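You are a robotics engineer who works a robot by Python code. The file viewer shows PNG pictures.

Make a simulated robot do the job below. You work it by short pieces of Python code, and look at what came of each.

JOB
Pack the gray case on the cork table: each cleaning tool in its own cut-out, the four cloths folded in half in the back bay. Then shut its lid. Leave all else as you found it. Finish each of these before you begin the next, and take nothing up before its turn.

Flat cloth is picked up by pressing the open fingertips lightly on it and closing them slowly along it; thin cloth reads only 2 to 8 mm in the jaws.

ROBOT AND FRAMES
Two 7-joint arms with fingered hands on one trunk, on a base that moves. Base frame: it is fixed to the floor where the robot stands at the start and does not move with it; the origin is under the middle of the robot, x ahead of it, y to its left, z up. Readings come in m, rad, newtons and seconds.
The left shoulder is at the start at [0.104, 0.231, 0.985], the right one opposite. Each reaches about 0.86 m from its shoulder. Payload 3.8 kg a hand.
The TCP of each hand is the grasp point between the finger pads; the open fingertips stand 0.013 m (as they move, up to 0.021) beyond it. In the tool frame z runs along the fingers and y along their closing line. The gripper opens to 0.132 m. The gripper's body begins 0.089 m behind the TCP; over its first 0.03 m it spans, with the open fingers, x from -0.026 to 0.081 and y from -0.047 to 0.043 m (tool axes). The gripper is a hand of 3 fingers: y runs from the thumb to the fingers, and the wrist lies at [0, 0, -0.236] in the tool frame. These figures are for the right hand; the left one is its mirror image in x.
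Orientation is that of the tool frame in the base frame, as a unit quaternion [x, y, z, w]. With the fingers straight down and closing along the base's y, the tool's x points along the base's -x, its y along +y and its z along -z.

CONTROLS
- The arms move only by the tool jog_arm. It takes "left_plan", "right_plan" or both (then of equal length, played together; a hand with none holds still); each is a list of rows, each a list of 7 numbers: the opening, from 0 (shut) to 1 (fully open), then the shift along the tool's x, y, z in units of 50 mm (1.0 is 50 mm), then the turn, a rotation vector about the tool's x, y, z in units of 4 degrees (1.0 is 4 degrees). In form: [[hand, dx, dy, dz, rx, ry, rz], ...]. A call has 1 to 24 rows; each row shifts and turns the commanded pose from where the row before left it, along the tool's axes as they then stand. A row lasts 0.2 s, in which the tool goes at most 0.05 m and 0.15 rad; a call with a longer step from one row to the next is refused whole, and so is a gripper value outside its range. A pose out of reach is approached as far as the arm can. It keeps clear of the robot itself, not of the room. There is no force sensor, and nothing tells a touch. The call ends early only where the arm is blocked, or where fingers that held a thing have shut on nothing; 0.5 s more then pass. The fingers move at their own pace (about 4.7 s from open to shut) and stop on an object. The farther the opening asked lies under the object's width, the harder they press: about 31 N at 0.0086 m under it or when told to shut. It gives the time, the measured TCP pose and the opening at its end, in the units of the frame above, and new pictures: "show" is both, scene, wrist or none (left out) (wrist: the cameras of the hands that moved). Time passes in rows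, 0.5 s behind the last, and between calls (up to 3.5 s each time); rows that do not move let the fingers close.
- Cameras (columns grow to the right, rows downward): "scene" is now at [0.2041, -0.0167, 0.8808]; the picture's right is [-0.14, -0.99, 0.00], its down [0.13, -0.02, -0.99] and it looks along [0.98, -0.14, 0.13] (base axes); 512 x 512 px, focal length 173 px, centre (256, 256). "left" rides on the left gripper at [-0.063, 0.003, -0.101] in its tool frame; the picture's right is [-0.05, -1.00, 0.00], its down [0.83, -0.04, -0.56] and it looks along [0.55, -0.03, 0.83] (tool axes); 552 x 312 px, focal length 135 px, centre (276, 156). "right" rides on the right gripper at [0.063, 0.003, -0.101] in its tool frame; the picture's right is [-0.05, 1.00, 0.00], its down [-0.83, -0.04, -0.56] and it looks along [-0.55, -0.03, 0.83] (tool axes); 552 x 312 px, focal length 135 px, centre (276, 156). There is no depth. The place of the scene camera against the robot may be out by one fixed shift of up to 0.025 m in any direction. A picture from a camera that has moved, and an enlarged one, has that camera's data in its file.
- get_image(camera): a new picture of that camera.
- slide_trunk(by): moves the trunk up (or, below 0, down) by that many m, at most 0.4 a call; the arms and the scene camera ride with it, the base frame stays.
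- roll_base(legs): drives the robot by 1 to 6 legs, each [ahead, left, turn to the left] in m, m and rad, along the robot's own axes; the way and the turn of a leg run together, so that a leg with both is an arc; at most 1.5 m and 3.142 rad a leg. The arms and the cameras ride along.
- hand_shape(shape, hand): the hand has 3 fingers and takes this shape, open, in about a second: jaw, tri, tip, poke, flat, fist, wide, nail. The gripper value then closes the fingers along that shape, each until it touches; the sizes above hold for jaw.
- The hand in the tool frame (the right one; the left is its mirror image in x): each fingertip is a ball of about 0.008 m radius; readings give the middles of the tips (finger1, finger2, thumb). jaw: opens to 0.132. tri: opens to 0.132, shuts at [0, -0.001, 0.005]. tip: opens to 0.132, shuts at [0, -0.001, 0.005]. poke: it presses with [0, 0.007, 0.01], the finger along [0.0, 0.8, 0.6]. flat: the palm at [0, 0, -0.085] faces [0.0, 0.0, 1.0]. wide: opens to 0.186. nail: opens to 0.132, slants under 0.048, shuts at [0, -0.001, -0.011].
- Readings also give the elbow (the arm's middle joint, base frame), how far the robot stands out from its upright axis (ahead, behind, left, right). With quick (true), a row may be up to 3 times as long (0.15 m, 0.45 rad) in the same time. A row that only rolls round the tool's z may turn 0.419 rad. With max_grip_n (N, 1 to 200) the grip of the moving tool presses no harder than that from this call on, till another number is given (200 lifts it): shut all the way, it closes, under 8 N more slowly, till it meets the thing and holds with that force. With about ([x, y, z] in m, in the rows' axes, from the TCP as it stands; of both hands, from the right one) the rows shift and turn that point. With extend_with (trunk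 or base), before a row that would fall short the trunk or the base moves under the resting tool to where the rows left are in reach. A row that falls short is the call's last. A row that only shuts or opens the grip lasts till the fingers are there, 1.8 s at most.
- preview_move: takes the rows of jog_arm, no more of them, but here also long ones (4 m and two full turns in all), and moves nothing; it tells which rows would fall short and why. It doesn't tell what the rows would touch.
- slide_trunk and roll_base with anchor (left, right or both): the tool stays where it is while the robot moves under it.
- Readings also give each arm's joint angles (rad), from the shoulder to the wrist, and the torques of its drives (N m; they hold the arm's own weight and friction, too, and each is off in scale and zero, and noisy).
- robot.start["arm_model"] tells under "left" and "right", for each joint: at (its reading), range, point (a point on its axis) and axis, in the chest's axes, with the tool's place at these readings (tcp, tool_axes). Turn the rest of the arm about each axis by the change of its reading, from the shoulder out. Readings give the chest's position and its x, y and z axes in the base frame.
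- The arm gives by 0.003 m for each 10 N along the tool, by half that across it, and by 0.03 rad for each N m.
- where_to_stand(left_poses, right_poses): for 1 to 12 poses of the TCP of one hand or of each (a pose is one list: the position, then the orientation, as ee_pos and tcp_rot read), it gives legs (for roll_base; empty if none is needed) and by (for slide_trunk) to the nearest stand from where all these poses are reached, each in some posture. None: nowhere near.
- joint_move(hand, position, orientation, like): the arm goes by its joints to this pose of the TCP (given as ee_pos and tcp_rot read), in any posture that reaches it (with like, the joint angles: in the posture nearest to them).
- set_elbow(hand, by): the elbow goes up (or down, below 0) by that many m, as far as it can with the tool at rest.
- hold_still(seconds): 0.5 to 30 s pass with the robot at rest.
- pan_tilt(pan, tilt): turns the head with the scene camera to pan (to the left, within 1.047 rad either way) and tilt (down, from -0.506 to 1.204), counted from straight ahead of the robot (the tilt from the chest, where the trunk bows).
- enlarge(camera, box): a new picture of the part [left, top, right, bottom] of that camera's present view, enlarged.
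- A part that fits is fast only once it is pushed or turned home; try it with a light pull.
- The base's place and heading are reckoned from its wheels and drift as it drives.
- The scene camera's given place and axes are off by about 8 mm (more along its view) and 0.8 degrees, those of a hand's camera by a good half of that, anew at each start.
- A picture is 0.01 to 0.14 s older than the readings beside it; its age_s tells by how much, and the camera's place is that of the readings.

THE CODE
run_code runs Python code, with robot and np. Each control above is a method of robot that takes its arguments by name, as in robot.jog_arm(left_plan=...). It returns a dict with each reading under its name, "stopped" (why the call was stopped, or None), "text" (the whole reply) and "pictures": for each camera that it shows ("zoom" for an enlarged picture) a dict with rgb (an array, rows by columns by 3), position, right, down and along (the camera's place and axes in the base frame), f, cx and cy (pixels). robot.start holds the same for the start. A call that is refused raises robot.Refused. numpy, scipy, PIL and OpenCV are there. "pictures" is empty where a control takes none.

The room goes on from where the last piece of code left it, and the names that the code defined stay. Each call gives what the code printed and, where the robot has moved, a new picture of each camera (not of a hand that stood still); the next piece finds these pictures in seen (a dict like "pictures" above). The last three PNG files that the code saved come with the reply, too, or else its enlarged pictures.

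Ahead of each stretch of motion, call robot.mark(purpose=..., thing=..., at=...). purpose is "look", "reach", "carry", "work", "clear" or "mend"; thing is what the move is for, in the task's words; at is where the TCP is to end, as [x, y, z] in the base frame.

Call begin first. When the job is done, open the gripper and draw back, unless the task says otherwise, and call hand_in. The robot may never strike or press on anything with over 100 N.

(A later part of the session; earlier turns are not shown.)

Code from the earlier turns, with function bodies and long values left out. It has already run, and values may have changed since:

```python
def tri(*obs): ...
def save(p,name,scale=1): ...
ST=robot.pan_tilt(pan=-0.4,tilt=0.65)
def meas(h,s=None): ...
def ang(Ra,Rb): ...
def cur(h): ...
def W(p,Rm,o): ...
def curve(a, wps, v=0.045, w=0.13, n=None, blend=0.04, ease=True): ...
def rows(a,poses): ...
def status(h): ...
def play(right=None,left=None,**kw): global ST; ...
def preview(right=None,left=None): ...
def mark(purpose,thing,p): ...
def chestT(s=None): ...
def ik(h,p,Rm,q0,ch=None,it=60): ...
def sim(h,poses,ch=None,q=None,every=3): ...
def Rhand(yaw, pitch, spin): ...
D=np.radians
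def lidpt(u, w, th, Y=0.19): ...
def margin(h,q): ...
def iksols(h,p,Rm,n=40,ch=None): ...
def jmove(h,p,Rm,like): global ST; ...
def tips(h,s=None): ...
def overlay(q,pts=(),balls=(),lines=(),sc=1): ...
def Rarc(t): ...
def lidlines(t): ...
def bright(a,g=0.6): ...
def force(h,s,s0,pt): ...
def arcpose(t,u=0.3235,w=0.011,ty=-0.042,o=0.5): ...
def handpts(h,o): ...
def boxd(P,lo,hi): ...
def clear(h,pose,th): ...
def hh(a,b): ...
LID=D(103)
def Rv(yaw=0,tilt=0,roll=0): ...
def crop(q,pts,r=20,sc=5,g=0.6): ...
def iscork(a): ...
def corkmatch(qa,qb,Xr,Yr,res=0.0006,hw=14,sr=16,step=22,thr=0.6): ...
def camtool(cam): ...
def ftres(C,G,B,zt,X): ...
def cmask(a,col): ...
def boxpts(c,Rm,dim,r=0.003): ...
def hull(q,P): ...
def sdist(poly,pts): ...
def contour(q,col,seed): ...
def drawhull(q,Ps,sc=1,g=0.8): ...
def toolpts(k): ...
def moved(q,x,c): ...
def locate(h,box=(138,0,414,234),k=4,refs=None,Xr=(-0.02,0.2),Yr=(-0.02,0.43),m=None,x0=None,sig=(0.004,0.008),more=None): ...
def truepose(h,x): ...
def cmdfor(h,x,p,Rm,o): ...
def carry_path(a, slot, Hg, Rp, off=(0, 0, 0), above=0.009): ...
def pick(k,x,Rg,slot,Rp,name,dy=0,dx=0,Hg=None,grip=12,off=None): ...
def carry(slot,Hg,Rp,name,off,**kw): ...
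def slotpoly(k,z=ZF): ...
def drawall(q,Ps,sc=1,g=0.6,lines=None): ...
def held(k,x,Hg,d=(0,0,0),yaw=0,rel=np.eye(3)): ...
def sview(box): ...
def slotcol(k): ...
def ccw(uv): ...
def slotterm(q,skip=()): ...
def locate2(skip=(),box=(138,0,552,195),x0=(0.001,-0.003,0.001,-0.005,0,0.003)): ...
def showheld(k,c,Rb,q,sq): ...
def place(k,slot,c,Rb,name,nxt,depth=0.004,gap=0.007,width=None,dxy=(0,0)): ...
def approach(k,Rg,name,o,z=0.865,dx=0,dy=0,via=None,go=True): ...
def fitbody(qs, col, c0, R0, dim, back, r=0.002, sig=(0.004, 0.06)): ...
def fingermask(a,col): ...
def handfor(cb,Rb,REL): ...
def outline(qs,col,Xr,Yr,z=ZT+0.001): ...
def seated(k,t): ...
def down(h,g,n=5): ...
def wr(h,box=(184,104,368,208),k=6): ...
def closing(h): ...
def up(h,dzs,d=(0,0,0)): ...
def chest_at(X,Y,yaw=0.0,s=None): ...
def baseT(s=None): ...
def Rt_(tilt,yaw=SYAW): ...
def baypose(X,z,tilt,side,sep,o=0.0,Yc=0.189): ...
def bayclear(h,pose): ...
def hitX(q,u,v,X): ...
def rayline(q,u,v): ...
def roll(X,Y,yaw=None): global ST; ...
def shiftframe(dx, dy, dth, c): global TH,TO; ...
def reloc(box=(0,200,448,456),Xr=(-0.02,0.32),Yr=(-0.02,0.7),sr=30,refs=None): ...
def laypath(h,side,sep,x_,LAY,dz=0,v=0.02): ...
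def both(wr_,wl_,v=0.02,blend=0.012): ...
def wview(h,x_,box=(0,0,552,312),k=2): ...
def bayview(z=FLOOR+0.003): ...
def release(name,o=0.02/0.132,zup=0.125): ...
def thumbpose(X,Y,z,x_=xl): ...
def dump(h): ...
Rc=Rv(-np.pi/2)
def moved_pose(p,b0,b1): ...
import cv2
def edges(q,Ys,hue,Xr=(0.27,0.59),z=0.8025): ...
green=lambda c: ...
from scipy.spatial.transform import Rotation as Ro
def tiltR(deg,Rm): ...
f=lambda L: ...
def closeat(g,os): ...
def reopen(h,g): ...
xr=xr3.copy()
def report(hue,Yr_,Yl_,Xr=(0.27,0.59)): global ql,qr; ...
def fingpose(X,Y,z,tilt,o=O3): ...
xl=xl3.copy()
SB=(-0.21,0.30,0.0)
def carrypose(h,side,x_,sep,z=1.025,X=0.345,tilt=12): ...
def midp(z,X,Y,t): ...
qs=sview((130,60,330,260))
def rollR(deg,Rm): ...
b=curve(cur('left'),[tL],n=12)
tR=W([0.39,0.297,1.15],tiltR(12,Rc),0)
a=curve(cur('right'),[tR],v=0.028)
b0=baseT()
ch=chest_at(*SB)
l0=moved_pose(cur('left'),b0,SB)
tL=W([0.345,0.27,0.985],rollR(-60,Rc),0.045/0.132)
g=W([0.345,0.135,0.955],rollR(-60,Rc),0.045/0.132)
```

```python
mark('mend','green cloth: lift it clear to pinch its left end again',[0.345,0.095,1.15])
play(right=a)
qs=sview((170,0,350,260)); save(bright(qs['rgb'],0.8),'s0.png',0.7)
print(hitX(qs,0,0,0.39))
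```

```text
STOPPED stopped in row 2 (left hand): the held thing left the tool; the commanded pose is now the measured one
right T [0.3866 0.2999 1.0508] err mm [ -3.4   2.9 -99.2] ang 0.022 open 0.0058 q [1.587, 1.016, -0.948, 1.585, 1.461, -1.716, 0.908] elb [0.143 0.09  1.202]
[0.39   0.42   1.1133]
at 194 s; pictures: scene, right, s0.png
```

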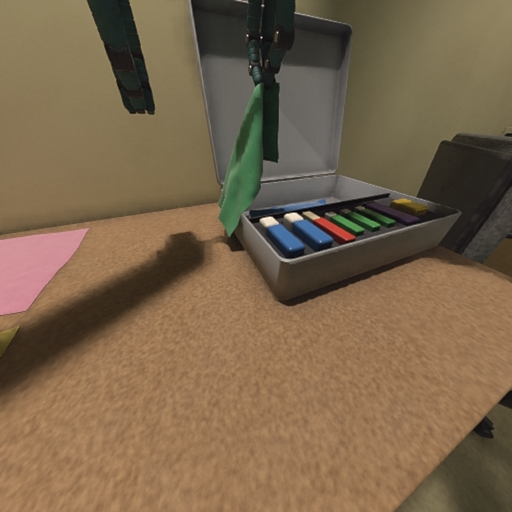

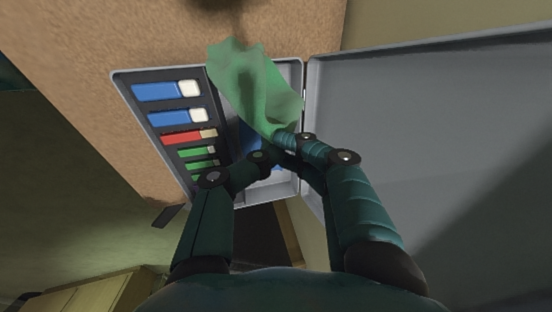

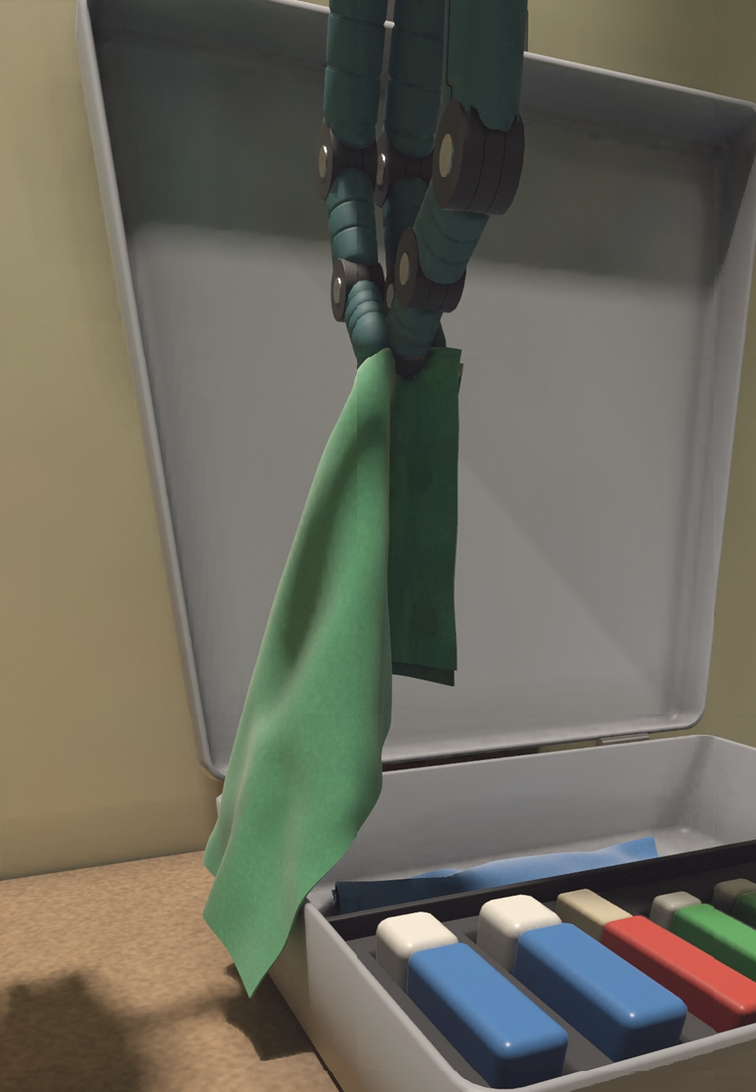

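```python
a=curve(cur('right'),[tR],v=0.028)
c=cur('left'); b=[W(c[0],c[1],0.045/0.132) for _ in a]
r_=play(right=a,left=b)
if not ST['stopped'] and meas('right')[0][2]>1.14:
    roll(*SB); reloc()
qs=sview((170,0,350,260)); save(bright(qs['rgb'],0.8),'s0.png',0.8)
```

```text
t 195.9
right T [0.3896 0.2966 1.1499] err mm [-0.4 -0.4 -0.1] ang 0.005 open 0.0058 q [1.834, 1.03, -1.018, 1.433, 1.595, -1.812, 0.824] elb [0.141 0.106 1.266]
left T [0.3933 0.4821 1.0275] err mm [-0.7  0.5 -1.6] ang 0.005 open 0.0445 q [2.171, 0.513, -1.765, 1.25, 1.913, -1.243, 1.098] elb [0.176 0.724 1.31 ]
t 199.0 None base [-0.2118  0.3046 -0.0036] [0.62, 0.28, 0.3, 0.47]
reloc n 412 inl 355 med 0.44 [ 0.7  0.9 -0.1  0.2 -0.3  1.6]
reloc n 401 inl 360 med 0.37 [ 0.   0.  -0.1  0.2 -0.2 -0. ]
base [-0.2111  0.3052 -0.002 ]
at 202 s; pictures: scene, right, left, s0.png
```

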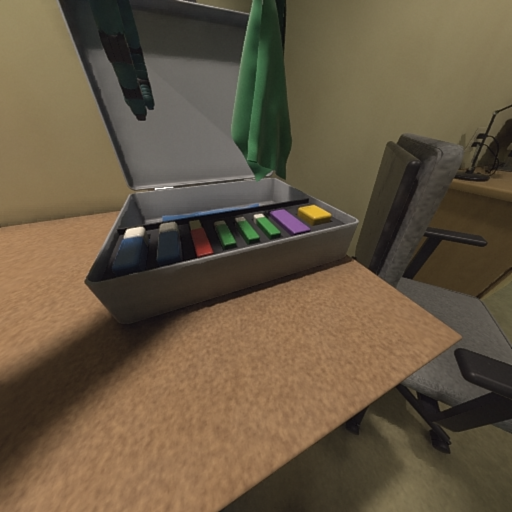

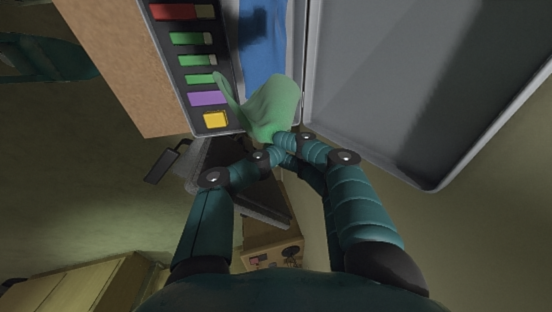

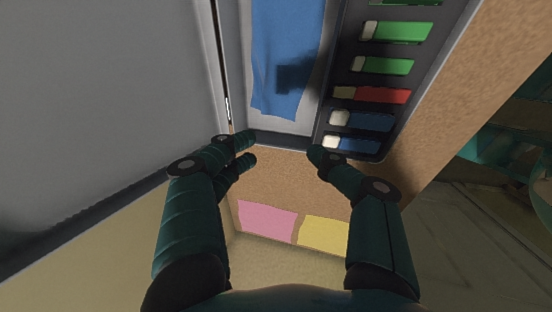

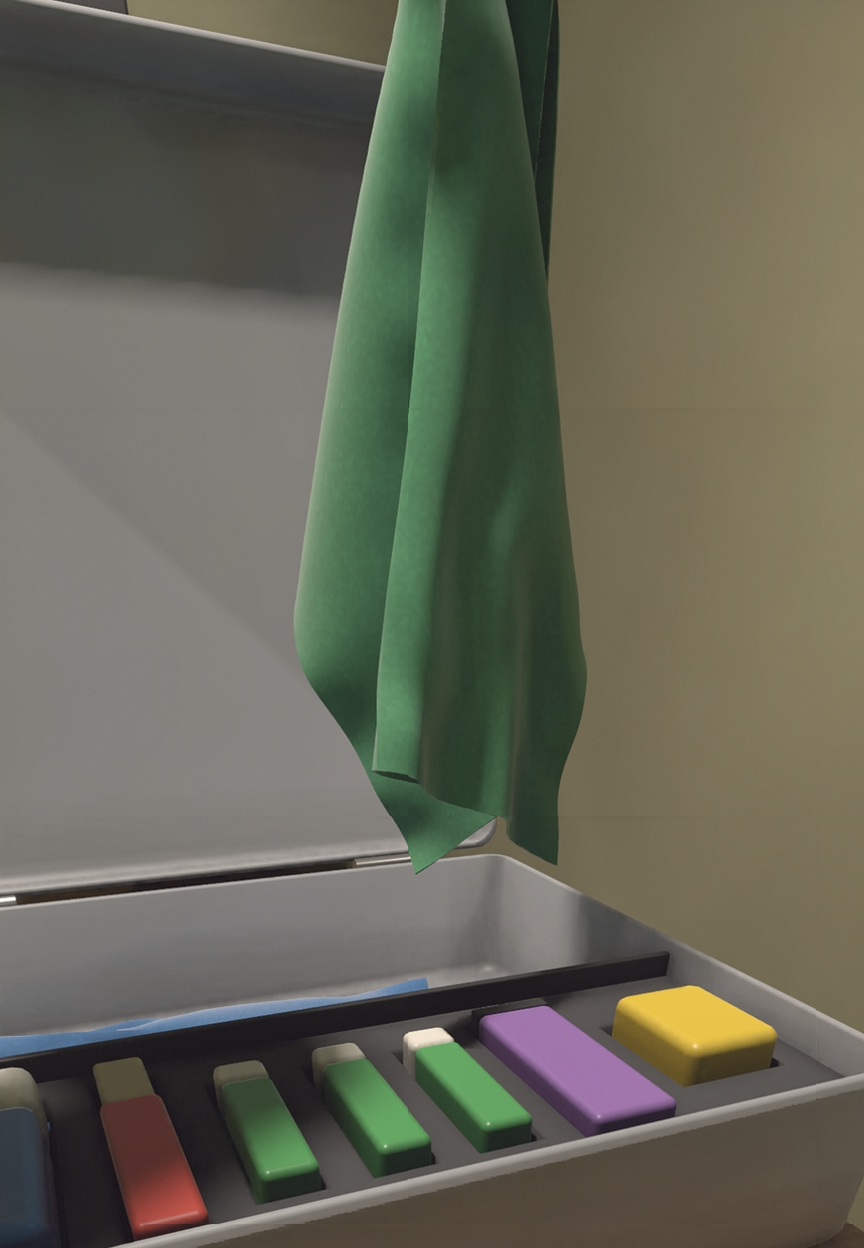

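```python
tL=W([0.350,0.255,0.965],rollR(-70,Rc),0.045/0.132)
b=curve(cur('left'),[tL])
sim('left',b)
print([clear('left',p,LID) for p in b[::2]])
mark('mend','green cloth: pinch the left end of its fold',[0.35,0.13,0.95])
play(left=b)
ql=wview('left',xl,(184,0,368,208),5); save(bright(ql['rgb'],0.7),'l.png')
qs=sview((200,0,320,200)); save(bright(qs['rgb'],0.7),'s0.png')
```

```text
0 [0.348 0.282 1.026] e 0.0000 [ 2.14  0.55 -1.72  1.28  1.9  -1.21  1.1 ] elb [0.13 0.54 1.3 ] wr [0.3  0.3  1.26]
3 [0.349 0.274 1.007] e 0.0000 [ 1.92  0.72 -1.54  1.39  1.93 -0.99  0.99] elb [0.14 0.61 1.25] wr [0.31 0.37 1.22]
6 [0.349 0.265 0.987] e 0.0000 [ 1.61  0.79 -1.3   1.39  2.07 -0.84  0.73] elb [0.13 0.66 1.17] wr [0.33 0.43 1.15]
9 [0.35  0.256 0.968] e 0.0000 [ 1.28  0.68 -0.96  1.26  2.24 -0.88  0.37] elb [0.11 0.66 1.07] wr [0.35 0.47 1.06]
10 [0.35  0.255 0.965] e 0.0000 [ 1.22  0.64 -0.89  1.22  2.24 -0.92  0.31] elb [0.11 0.65 1.05] wr [0.35 0.48 1.05]
[(0.131, 0.117), (0.12, 0.111), (0.109, 0.103), (0.094, 0.096), (0.079, 0.088), (0.068, 0.083)]
t 204.5
left T [0.3493 0.256  0.9638] err mm [-0.7  1.  -1.2] ang 0.008 open 0.0445 q [1.319, 0.702, -1.087, 1.222, 2.468, -0.84, 0.208] elb [0.116 0.659 1.08 ]
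at 205 s; pictures: scene, left, l.png, s0.png
```

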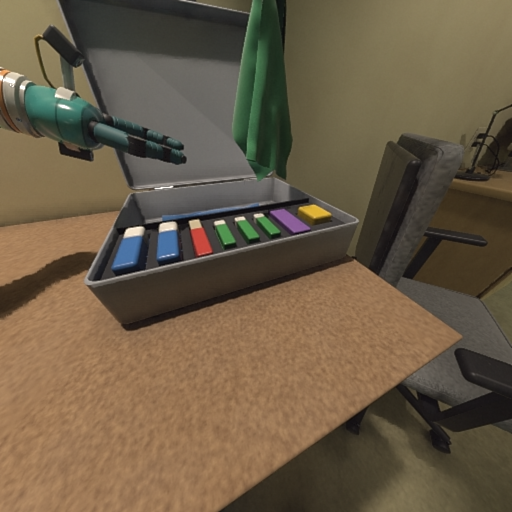

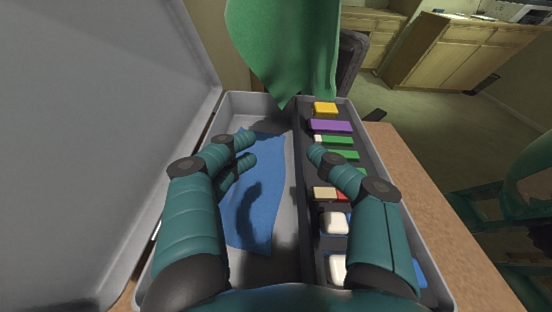

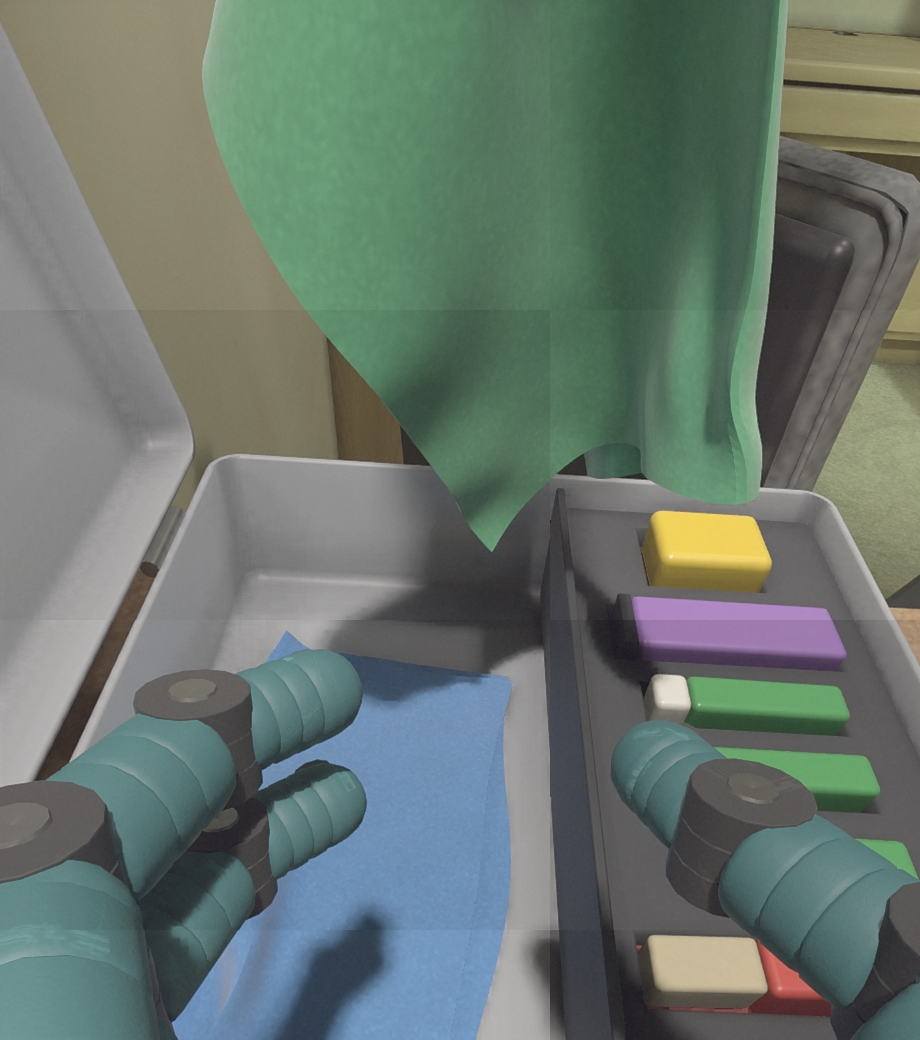

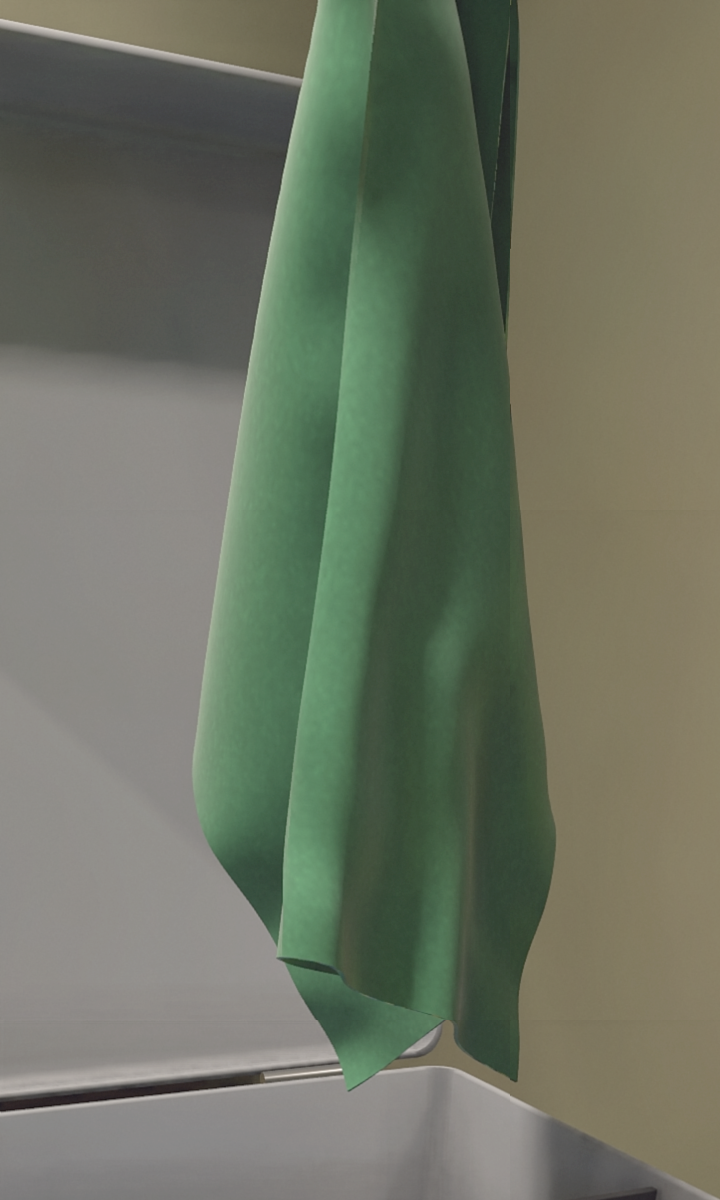

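```python
ql=wview('left',xl,(266,60,346,120),6); qs=sview((238,140,298,190))
def gridimg(q,k,g=0.6,step=50):
    im=cv2.resize(bright(q['rgb'],g).astype(np.uint8),None,fx=k,fy=k,interpolation=cv2.INTER_CUBIC)
    im=np.ascontiguousarray(im)
    for u in range(0,q['rgb'].shape[1],step):
        cv2.line(im,(int(u*k),0),(int(u*k),12),(255,255,0),1); cv2.putText(im,str(u),(int(u*k)+2,24),0,0.45,(255,255,0),1)
    for v in range(0,q['rgb'].shape[0],step):
        cv2.line(im,(0,int(v*k)),(12,int(v*k)),(255,255,0),1); cv2.putText(im,str(v),(14,int(v*k)+5),0,0.45,(255,255,0),1)
    return im
save(gridimg(ql,3),'l.png'); save(gridimg(qs,3),'s0.png')
print(ql['rgb'].shape,qs['rgb'].shape, ql['position'],qs['position'])
qr=wview('right',xr,(190,50,320,160),6); save(gridimg(qr,1.5),'r.png')
```

```text
(360, 480, 3) (300, 360, 3) [0.3573 0.331  1.056 ] [-0.0011  0.2641  1.0013]
at 205 s; pictures: l.png, s0.png, r.png
```

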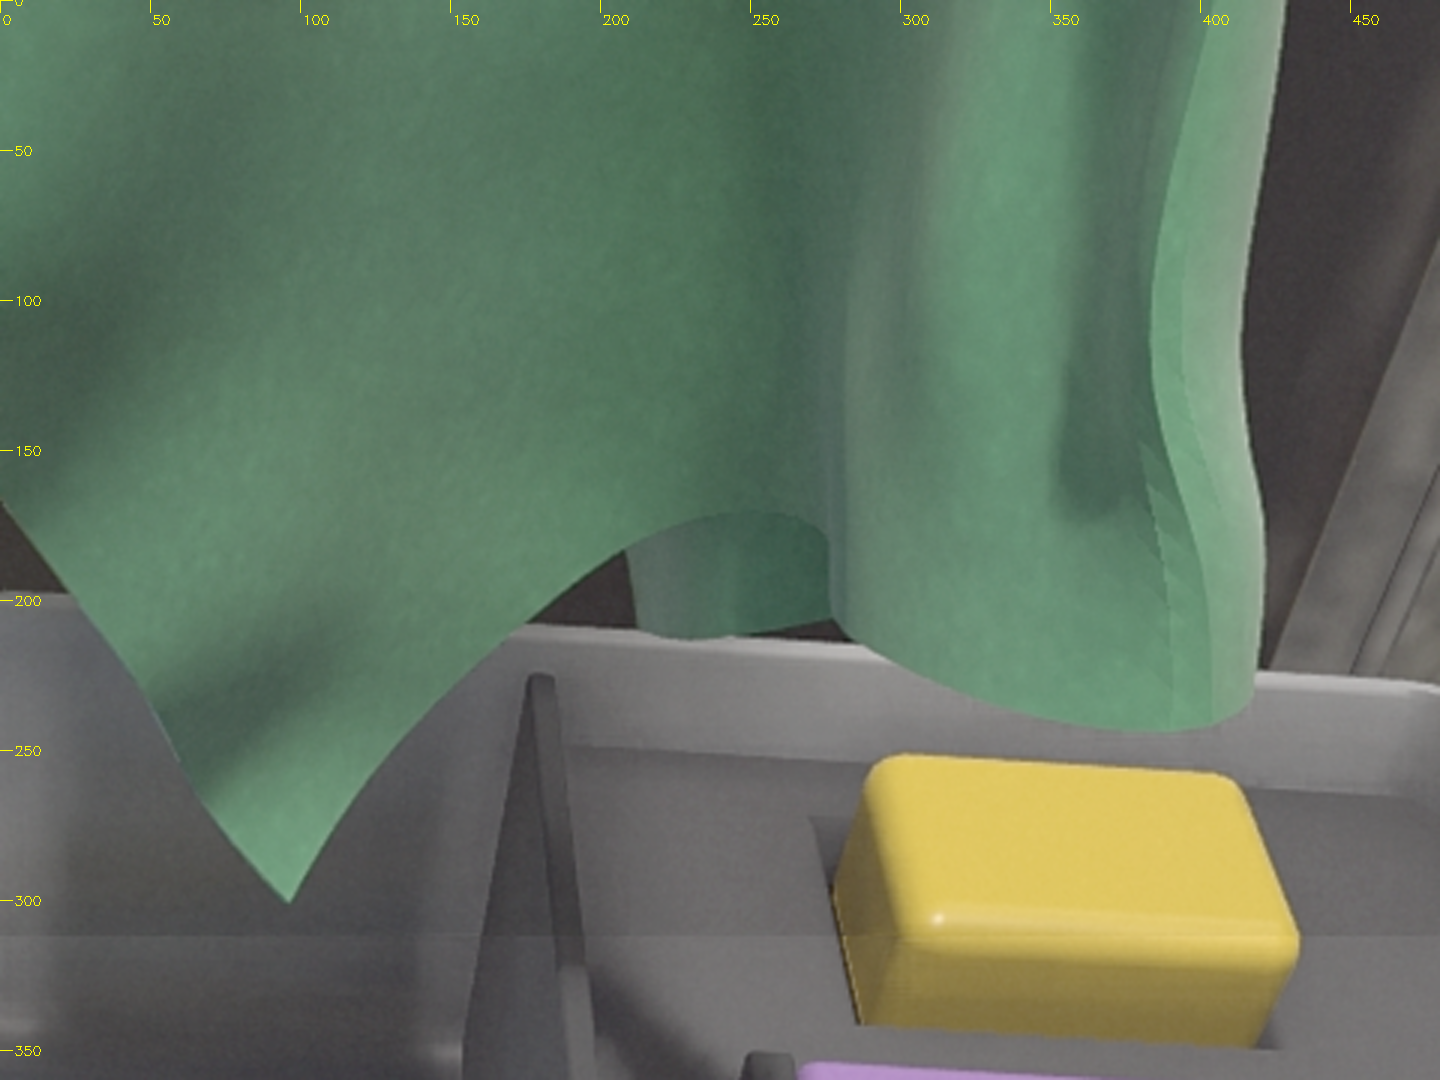

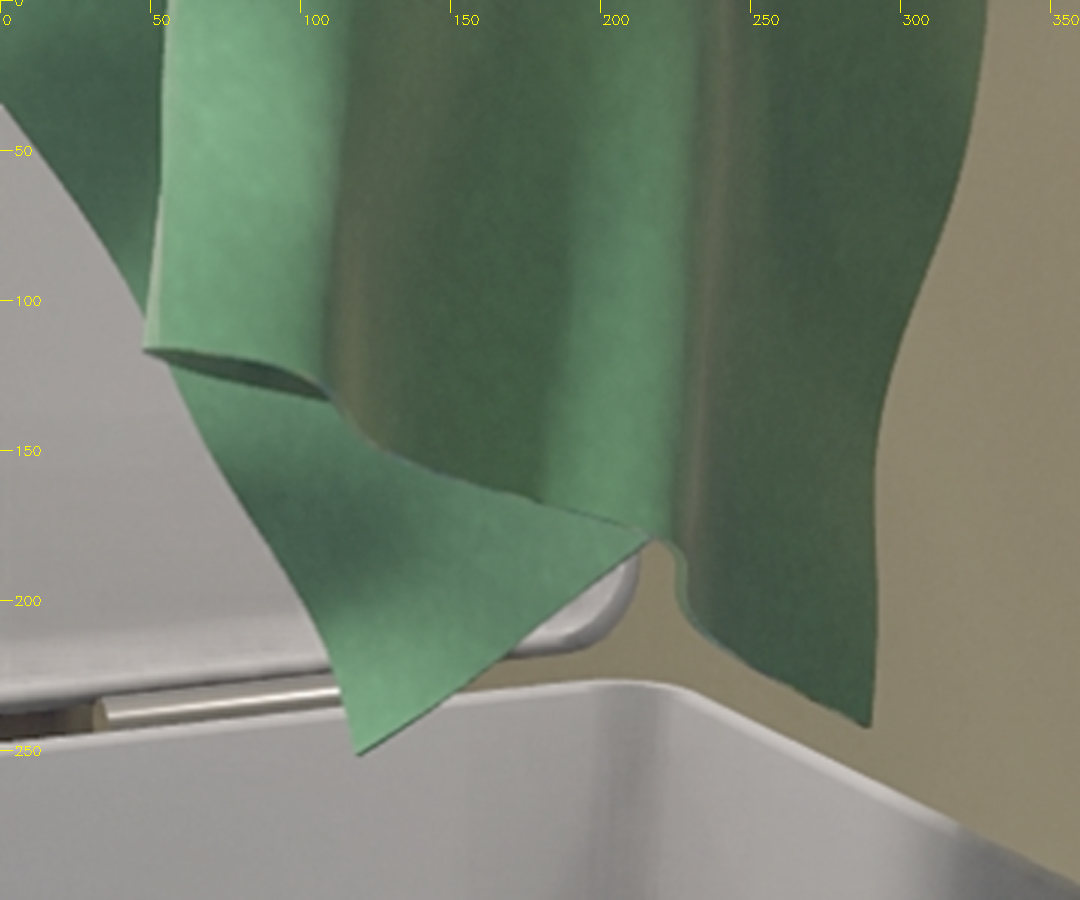

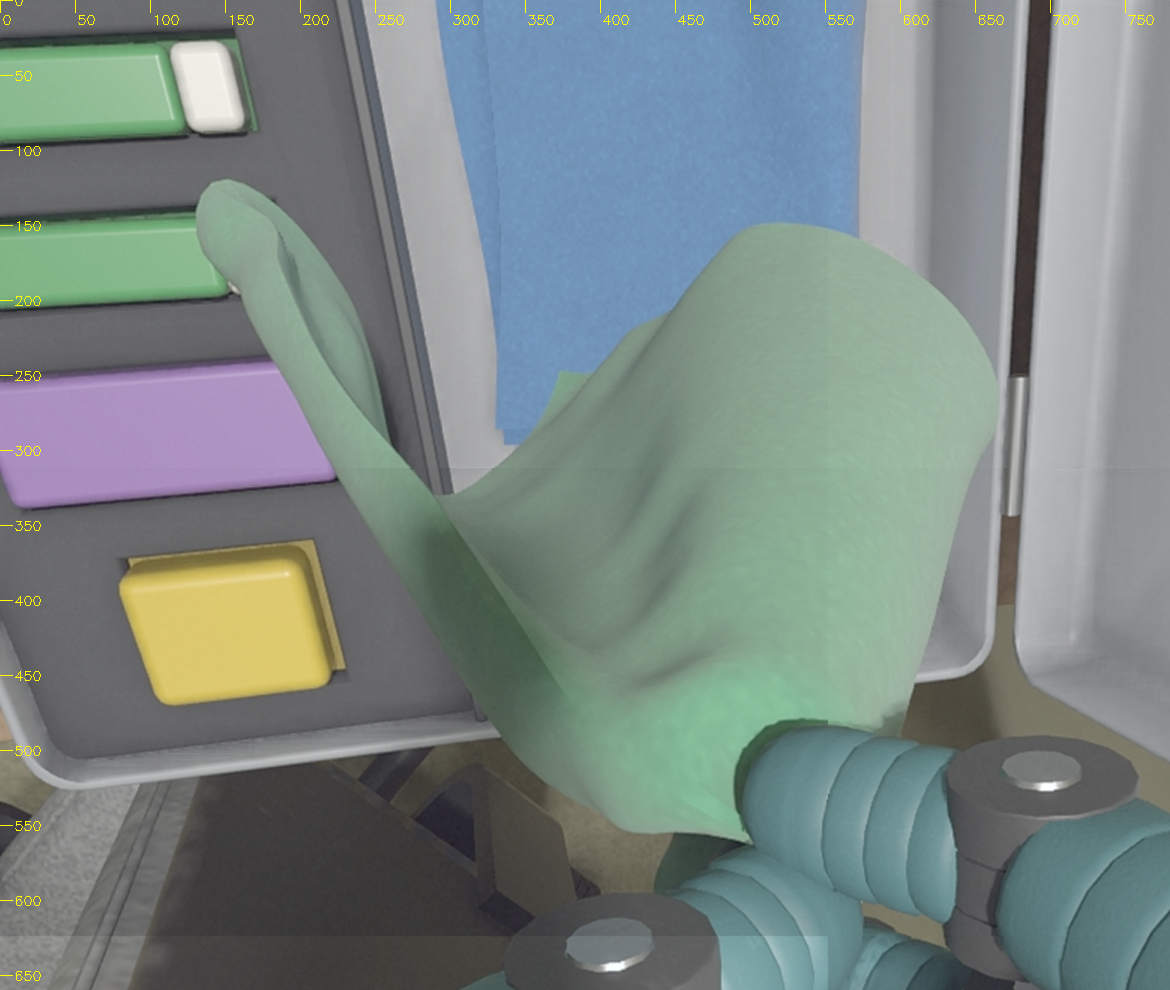

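```python
Pp=meas('right')[0]+xr[:3]+np.array([0.001,0,-0.004])
A,eA=tri((ql,96,300),(qs,119,251)); print('A',A,eA,np.linalg.norm(A-Pp))
A2,eA=tri((ql,96,300),(qs,119,251),(qr,372,248)); print('A',A2,eA)
def rayof(q,u,v):
    d=q['along']+q['right']*(u-q['cx'])/q['f']+q['down']*(v-q['cy'])/q['f']; return q['position'],d/np.linalg.norm(d)
def dens(pts,n=12):
    pts=np.array(pts,float); return np.concatenate([np.linspace(pts[i],pts[i+1],n,endpoint=False) for i in range(len(pts)-1)]+[pts[-1:]])
Lb=dens([(96,300),(125,257),(168,213),(208,183),(230,174),(250,170),(266,173),(275,180),(277,200),(280,209),(320,230),(360,241),(390,243),(410,239),(418,228)])
Sb=dens([(119,251),(170,214),(215,180)]); Sb2=dens([(110,133),(48,117),(85,120),(108,130)])
def match(q1,u,v,q2,C):
    es=[tri((q1,u,v),(q2,c[0],c[1])) for c in C]; e=np.array([x[1][0] for x in es])
    idx=[i for i in range(len(e)) if (i==0 or e[i]<=e[i-1]) and (i==len(e)-1 or e[i]<=e[i+1]) and e[i]<0.0012]
    return [(np.round(C[i]).tolist(),np.round(es[i][0],4).tolist(),round(float(e[i]),4),round(float(np.linalg.norm(es[i][0]-Pp)),4)) for i in idx]
for uv in [(119,251),(170,214),(195,195),(215,180),(110,133),(80,125),(48,117),(85,120),(108,130)]:
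    print(uv,match(qs,*uv,ql,Lb))
Lf=dens([(277,206),(230,213),(212,210),(209,185)])
for uv in [(128,150),(170,163),(215,177),(227,188),(230,205),(250,222),(270,232),(290,242)]:
    print('front',uv,match(qs,*uv,ql,Lf))
```

```text
A [0.3393 0.1144 0.9054] [8.884602092133104e-05, 8.884602092109951e-05] 0.24501365869946284
A [0.3408 0.1134 0.9049] [0.0016183197126732787, 0.00022688084553272855, 0.0015613560776939165]
(119, 251) [([96.0, 300.0], [0.3393, 0.1144, 0.9054], 0.0001, 0.245)]
(170, 214) [([143.0, 239.0], [0.3262, 0.1019, 0.9189], 0.0002, 0.2317)]
(195, 195) [([168.0, 213.0], [0.3192, 0.0969, 0.9252], 0.0001, 0.226), ([320.0, 230.0], [0.2793, 0.1177, 0.9348], 0.0, 0.2263), ([403.0, 240.0], [0.2598, 0.1279, 0.9394], 0.0, 0.2299)]
(215, 180) [([198.0, 190.0], [0.311, 0.0943, 0.9311], 0.0002, 0.2214), ([278.0, 202.0], [0.2899, 0.1058, 0.9357], 0.0, 0.2216), ([418.0, 228.0], [0.256, 0.1248, 0.9425], 0.001, 0.2281)]
(110, 133) [([185.0, 200.0], [0.3201, 0.1258, 0.9448], 0.0001, 0.2088), ([290.0, 214.0], [0.2951, 0.1366, 0.9491], 0.0, 0.2112), ([417.0, 230.0], [0.2676, 0.1484, 0.954], 0.0001, 0.2178)]
(80, 125) [([171.0, 210.0], [0.3245, 0.1338, 0.9465], 0.0001, 0.2079), ([313.0, 226.0], [0.2918, 0.1468, 0.9521], 0.0, 0.2114), ([411.0, 238.0], [0.2713, 0.155, 0.9556], 0.0, 0.2167)]
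(48, 117) [([161.0, 220.0], [0.328, 0.1425, 0.9487], 0.0001, 0.2072), ([360.0, 241.0], [0.2843, 0.1586, 0.9559], 0.0001, 0.2132)]
(85, 120) [([181.0, 203.0], [0.3222, 0.133, 0.9482], 0.0001, 0.2064), ([293.0, 216.0], [0.2963, 0.1435, 0.9525], 0.0, 0.2091), ([415.0, 232.0], [0.2704, 0.154, 0.9567], 0.0, 0.2157)]
(108, 130) [([185.0, 200.0], [0.3203, 0.1265, 0.9454], 0.0001, 0.2083), ([287.0, 212.0], [0.2961, 0.1368, 0.9497], 0.0, 0.2104), ([417.0, 229.0], [0.2678, 0.1489, 0.9546], 0.0, 0.2173)]
front (128, 150) [([230.0, 213.0], [0.3075, 0.1255, 0.9422], 0.0001, 0.2133)]
front (170, 163) [([265.0, 208.0], [0.2962, 0.1174, 0.9399], 0.0, 0.2168), ([211.0, 202.0], [0.31, 0.1106, 0.937], 0.0001, 0.2163)]
front (215, 177) [([277.0, 206.0], [0.2899, 0.1063, 0.9357], 0.0009, 0.2216), ([210.0, 191.0], [0.3079, 0.0962, 0.9324], 0.0001, 0.2206)]
front (227, 188) [([277.0, 206.0], [0.2888, 0.1026, 0.9332], 0.0004, 0.2242), ([210.0, 195.0], [0.3067, 0.0924, 0.9292], 0.0001, 0.224)]
front (230, 205) [([238.0, 212.0], [0.298, 0.0959, 0.9265], 0.0001, 0.2284), ([212.0, 208.0], [0.3052, 0.0917, 0.9247], 0.0, 0.2287)]
front (250, 222) [([230.0, 213.0], [0.2984, 0.0881, 0.9212], 0.0003, 0.2336)]
front (270, 232) [([230.0, 213.0], [0.2968, 0.0816, 0.9178], 0.0001, 0.2375)]
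front (290, 242) [([222.0, 212.0], [0.2975, 0.0736, 0.9138], 0.0, 0.2418)]
at 205 s; pictures: none, as the robot has not moved
```

```python
qsw=sview((226,90,298,190)); qlw=wview('left',xl,(266,0,356,120),6)
def hitY(q,u,v,Y):
    o,d=rayof(q,u,v); return o+d*(Y-o[1])/d[1]
print('scene left silhouette'); 
for (u,v),X in (((48,117),0.284),((53,70),0.287),((55,30),0.290),((56,0),0.293)): print(np.round(hitX(qs,u,v,X),4))
print('left cam front silhouette')
for (u,v),Y in (((418,228),0.149),((421,180),0.147),((414,120),0.145),((420,60),0.143),((428,0),0.141)): print(np.round(hitY(ql,u,v,Y),4))
print('left cam inner edge of ridge')
for (u,v),Y in (((392,200),0.157),((384,110),0.153),((392,40),0.150),((402,0),0.149)): print(np.round(hitY(ql,u,v,Y),4))
up_=np.array([0.22,-0.25,0.94]); up_/=np.linalg.norm(up_)
ap=np.array([-0.10,-0.96,0.]); ap-=up_*(ap@up_); ap/=np.linalg.norm(ap)
Rg=np.stack([-up_,np.cross(ap,-up_),ap],1)
print(Rg)
```

```text
scene left silhouette
[0.284  0.1587 0.9558]
[0.287  0.1558 0.9658]
[0.29   0.1539 0.9741]
[0.293  0.1522 0.9802]
left cam front silhouette
[0.2678 0.149  0.9548]
[0.271  0.147  0.9652]
[0.2772 0.145  0.977 ]
[0.2801 0.143  0.9879]
[0.2822 0.141  0.9979]
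left cam inner edge of ridge
[0.2802 0.157  0.9653]
[0.2876 0.153  0.9819]
[0.2899 0.15   0.9935]
[0.2903 0.149  1.    ]
[[-0.2206  0.9625 -0.1577]
 [ 0.2507 -0.1003 -0.9629]
 [-0.9426 -0.2519 -0.2192]]
at 205 s; pictures: 980_zoom.png, 981_zoom.png, 982_zoom.png
```

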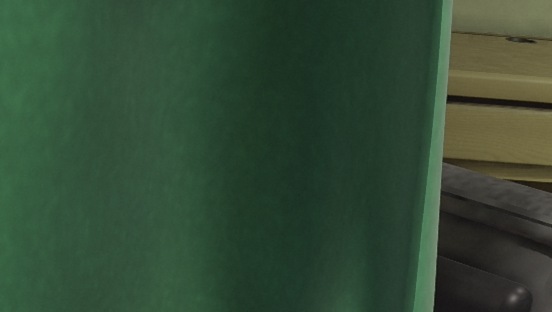

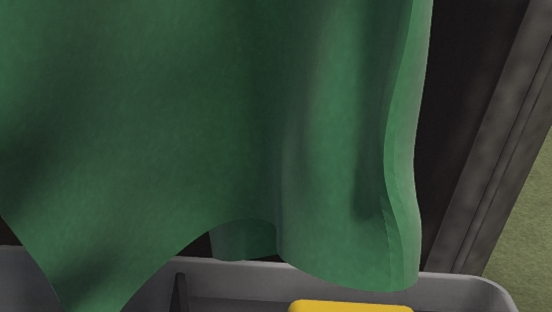

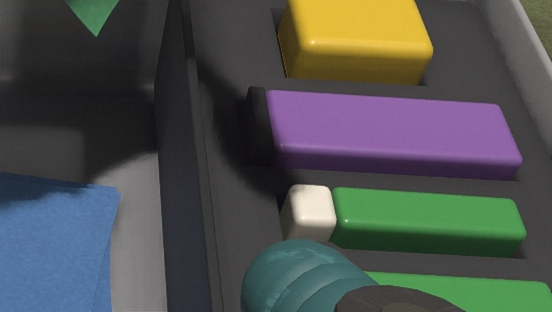

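```python
OG=0.036/0.132
PG=np.array([0.289,0.1443,0.979])
gG=cmdfor('left',xl,PG,Rg,OG)
pre=W(gG[0]-0.025*ap,gG[1],OG); pre2=W(gG[0]-0.06*ap,gG[1],OG)
b=curve(cur('left'),[pre2,pre],v=0.03,blend=0.03)
sim('left',b)
mark('mend','green cloth: pinch the left end of its fold',gG[0])
play(left=b)
ql=wview('left',xl,(216,40,356,190),6); save(gridimg(ql,1.2),'l.png')
qs=sview((200,100,300,190)); save(gridimg(qs,1.8),'s0.png')
qr=wview('right',xr,(180,20,320,130),6); save(gridimg(qr,1.3),'r.png')
```

```text
0 [0.341 0.245 0.97 ] e 0.0000 [ 1.28  0.67 -1.    1.23  2.39 -0.87  0.29] elb [0.11 0.65 1.07] wr [0.35 0.47 1.05]
3 [0.298 0.178 0.991] e 0.0000 [ 1.24  0.5  -0.88  1.24  2.29 -0.92  0.51] elb [0.11 0.61 1.04] wr [0.33 0.41 1.04]
4 [0.296 0.165 0.988] e 0.0000 [ 1.23  0.46 -0.86  1.22  2.24 -0.92  0.53] elb [0.11 0.6  1.03] wr [0.33 0.39 1.04]
t 206.0
left T [0.295  0.1651 0.9864] err mm [-1.   0.4 -1.2] ang 0.007 open 0.0368 q [1.292, 0.506, -0.993, 1.218, 2.412, -0.866, 0.445] elb [0.121 0.605 1.052]
at 206 s; pictures: scene, left, l.png, s0.png, r.png
```

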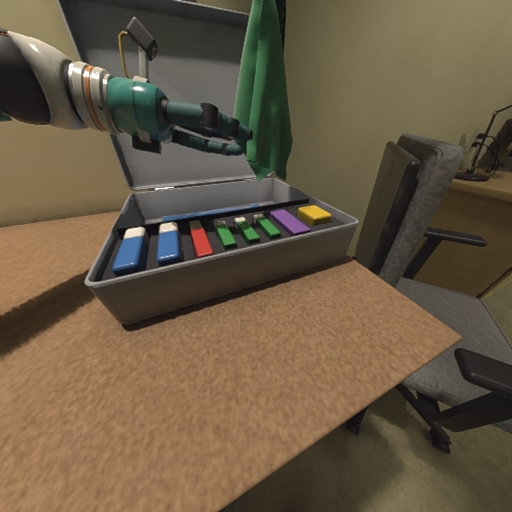

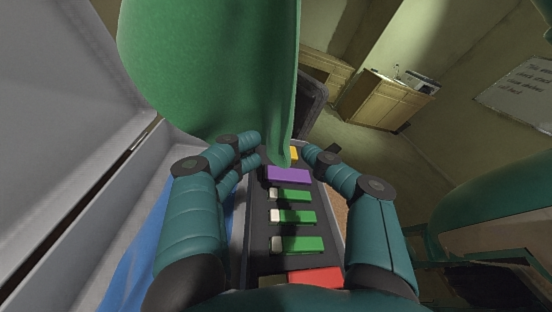

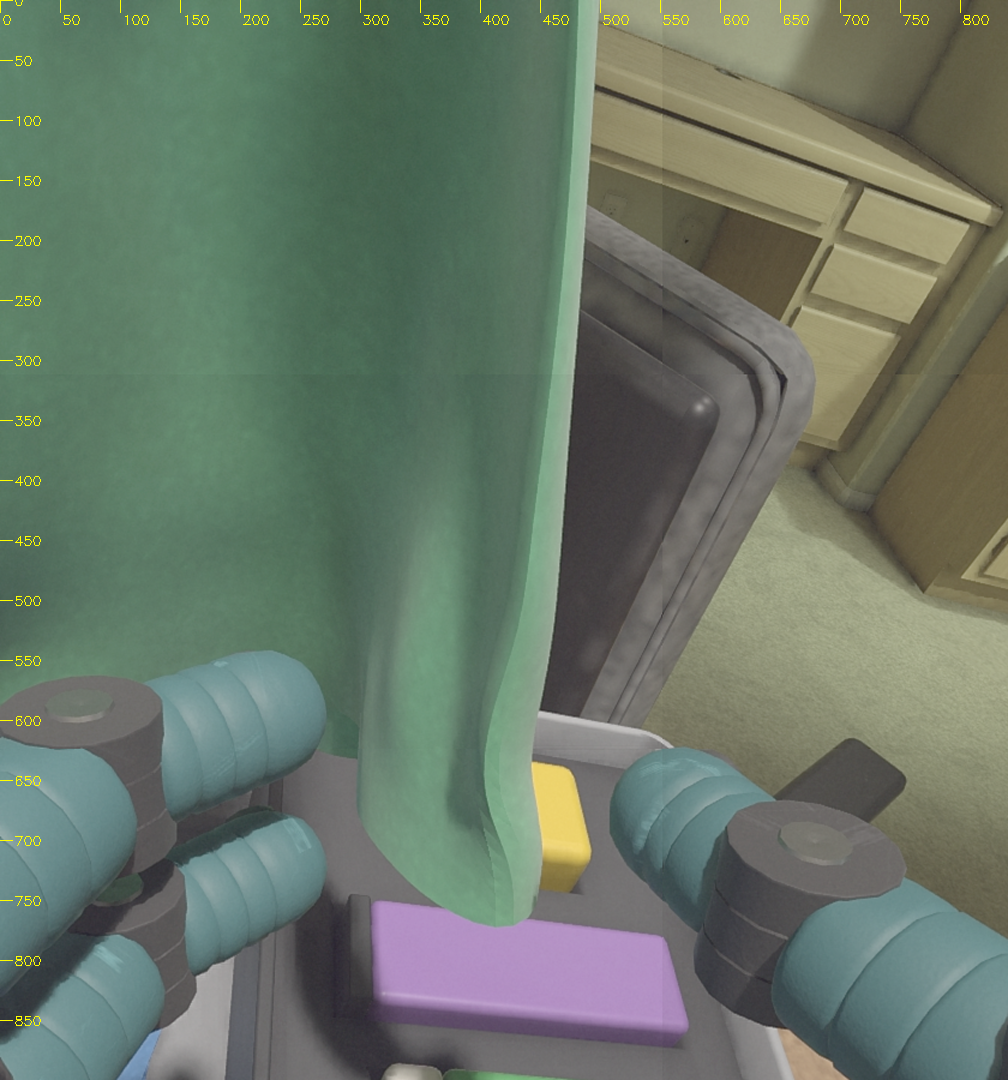

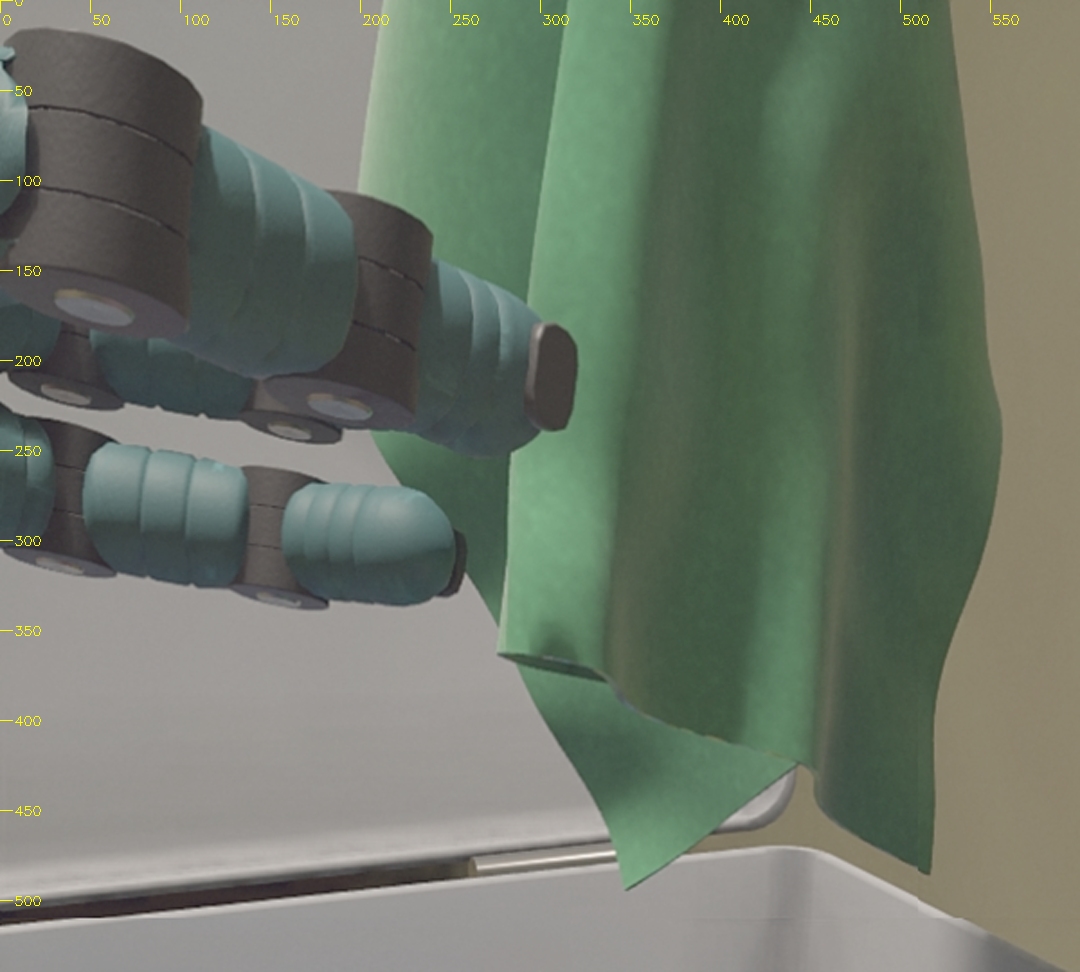

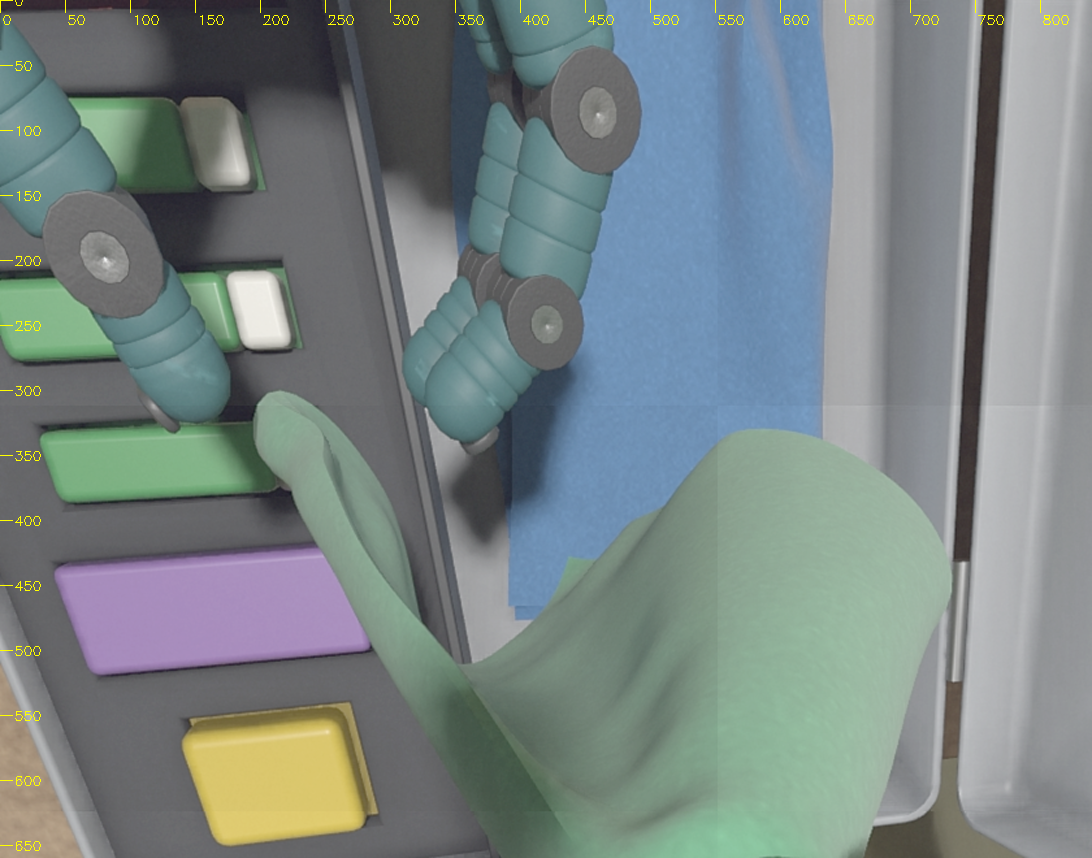

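```python
gG2=W(gG[0]+0.002*ap+np.array([0.0005,0,0.001]),gG[1],OG)
b=[W(gG2[0]-d*ap,gG2[1],OG) for d in (0.017,0.006,0.0)]+[W(gG2[0],gG2[1],o/0.132) for o in (0.022,0.013,0,0)]
play(left=b)
print(ST['left_fingertips'],ST['left_opening'])
ql=wview('left',xl,(216,40,356,190),6); save(gridimg(ql,1.2),'l.png')
qs=sview((200,100,300,190)); save(gridimg(qs,1.8),'s0.png')
qr=wview('right',xr,(180,20,320,130),6); save(gridimg(qr,1.3),'r.png')
```

```text
t 208.9
left T [0.291  0.1397 0.9813] err mm [-1.3  1.1 -1.4] ang 0.005 open 0.0096 q [1.304, 0.447, -1.004, 1.185, 2.388, -0.838, 0.452] elb [0.123 0.586 1.049]
[[-0.0122, 0.0081, 0.0037], [0.0121, 0.0077, 0.0026], [0.0002, -0.0045, -0.0016]] 0.0096
at 210 s; pictures: scene, left, l.png, s0.png, r.png
```

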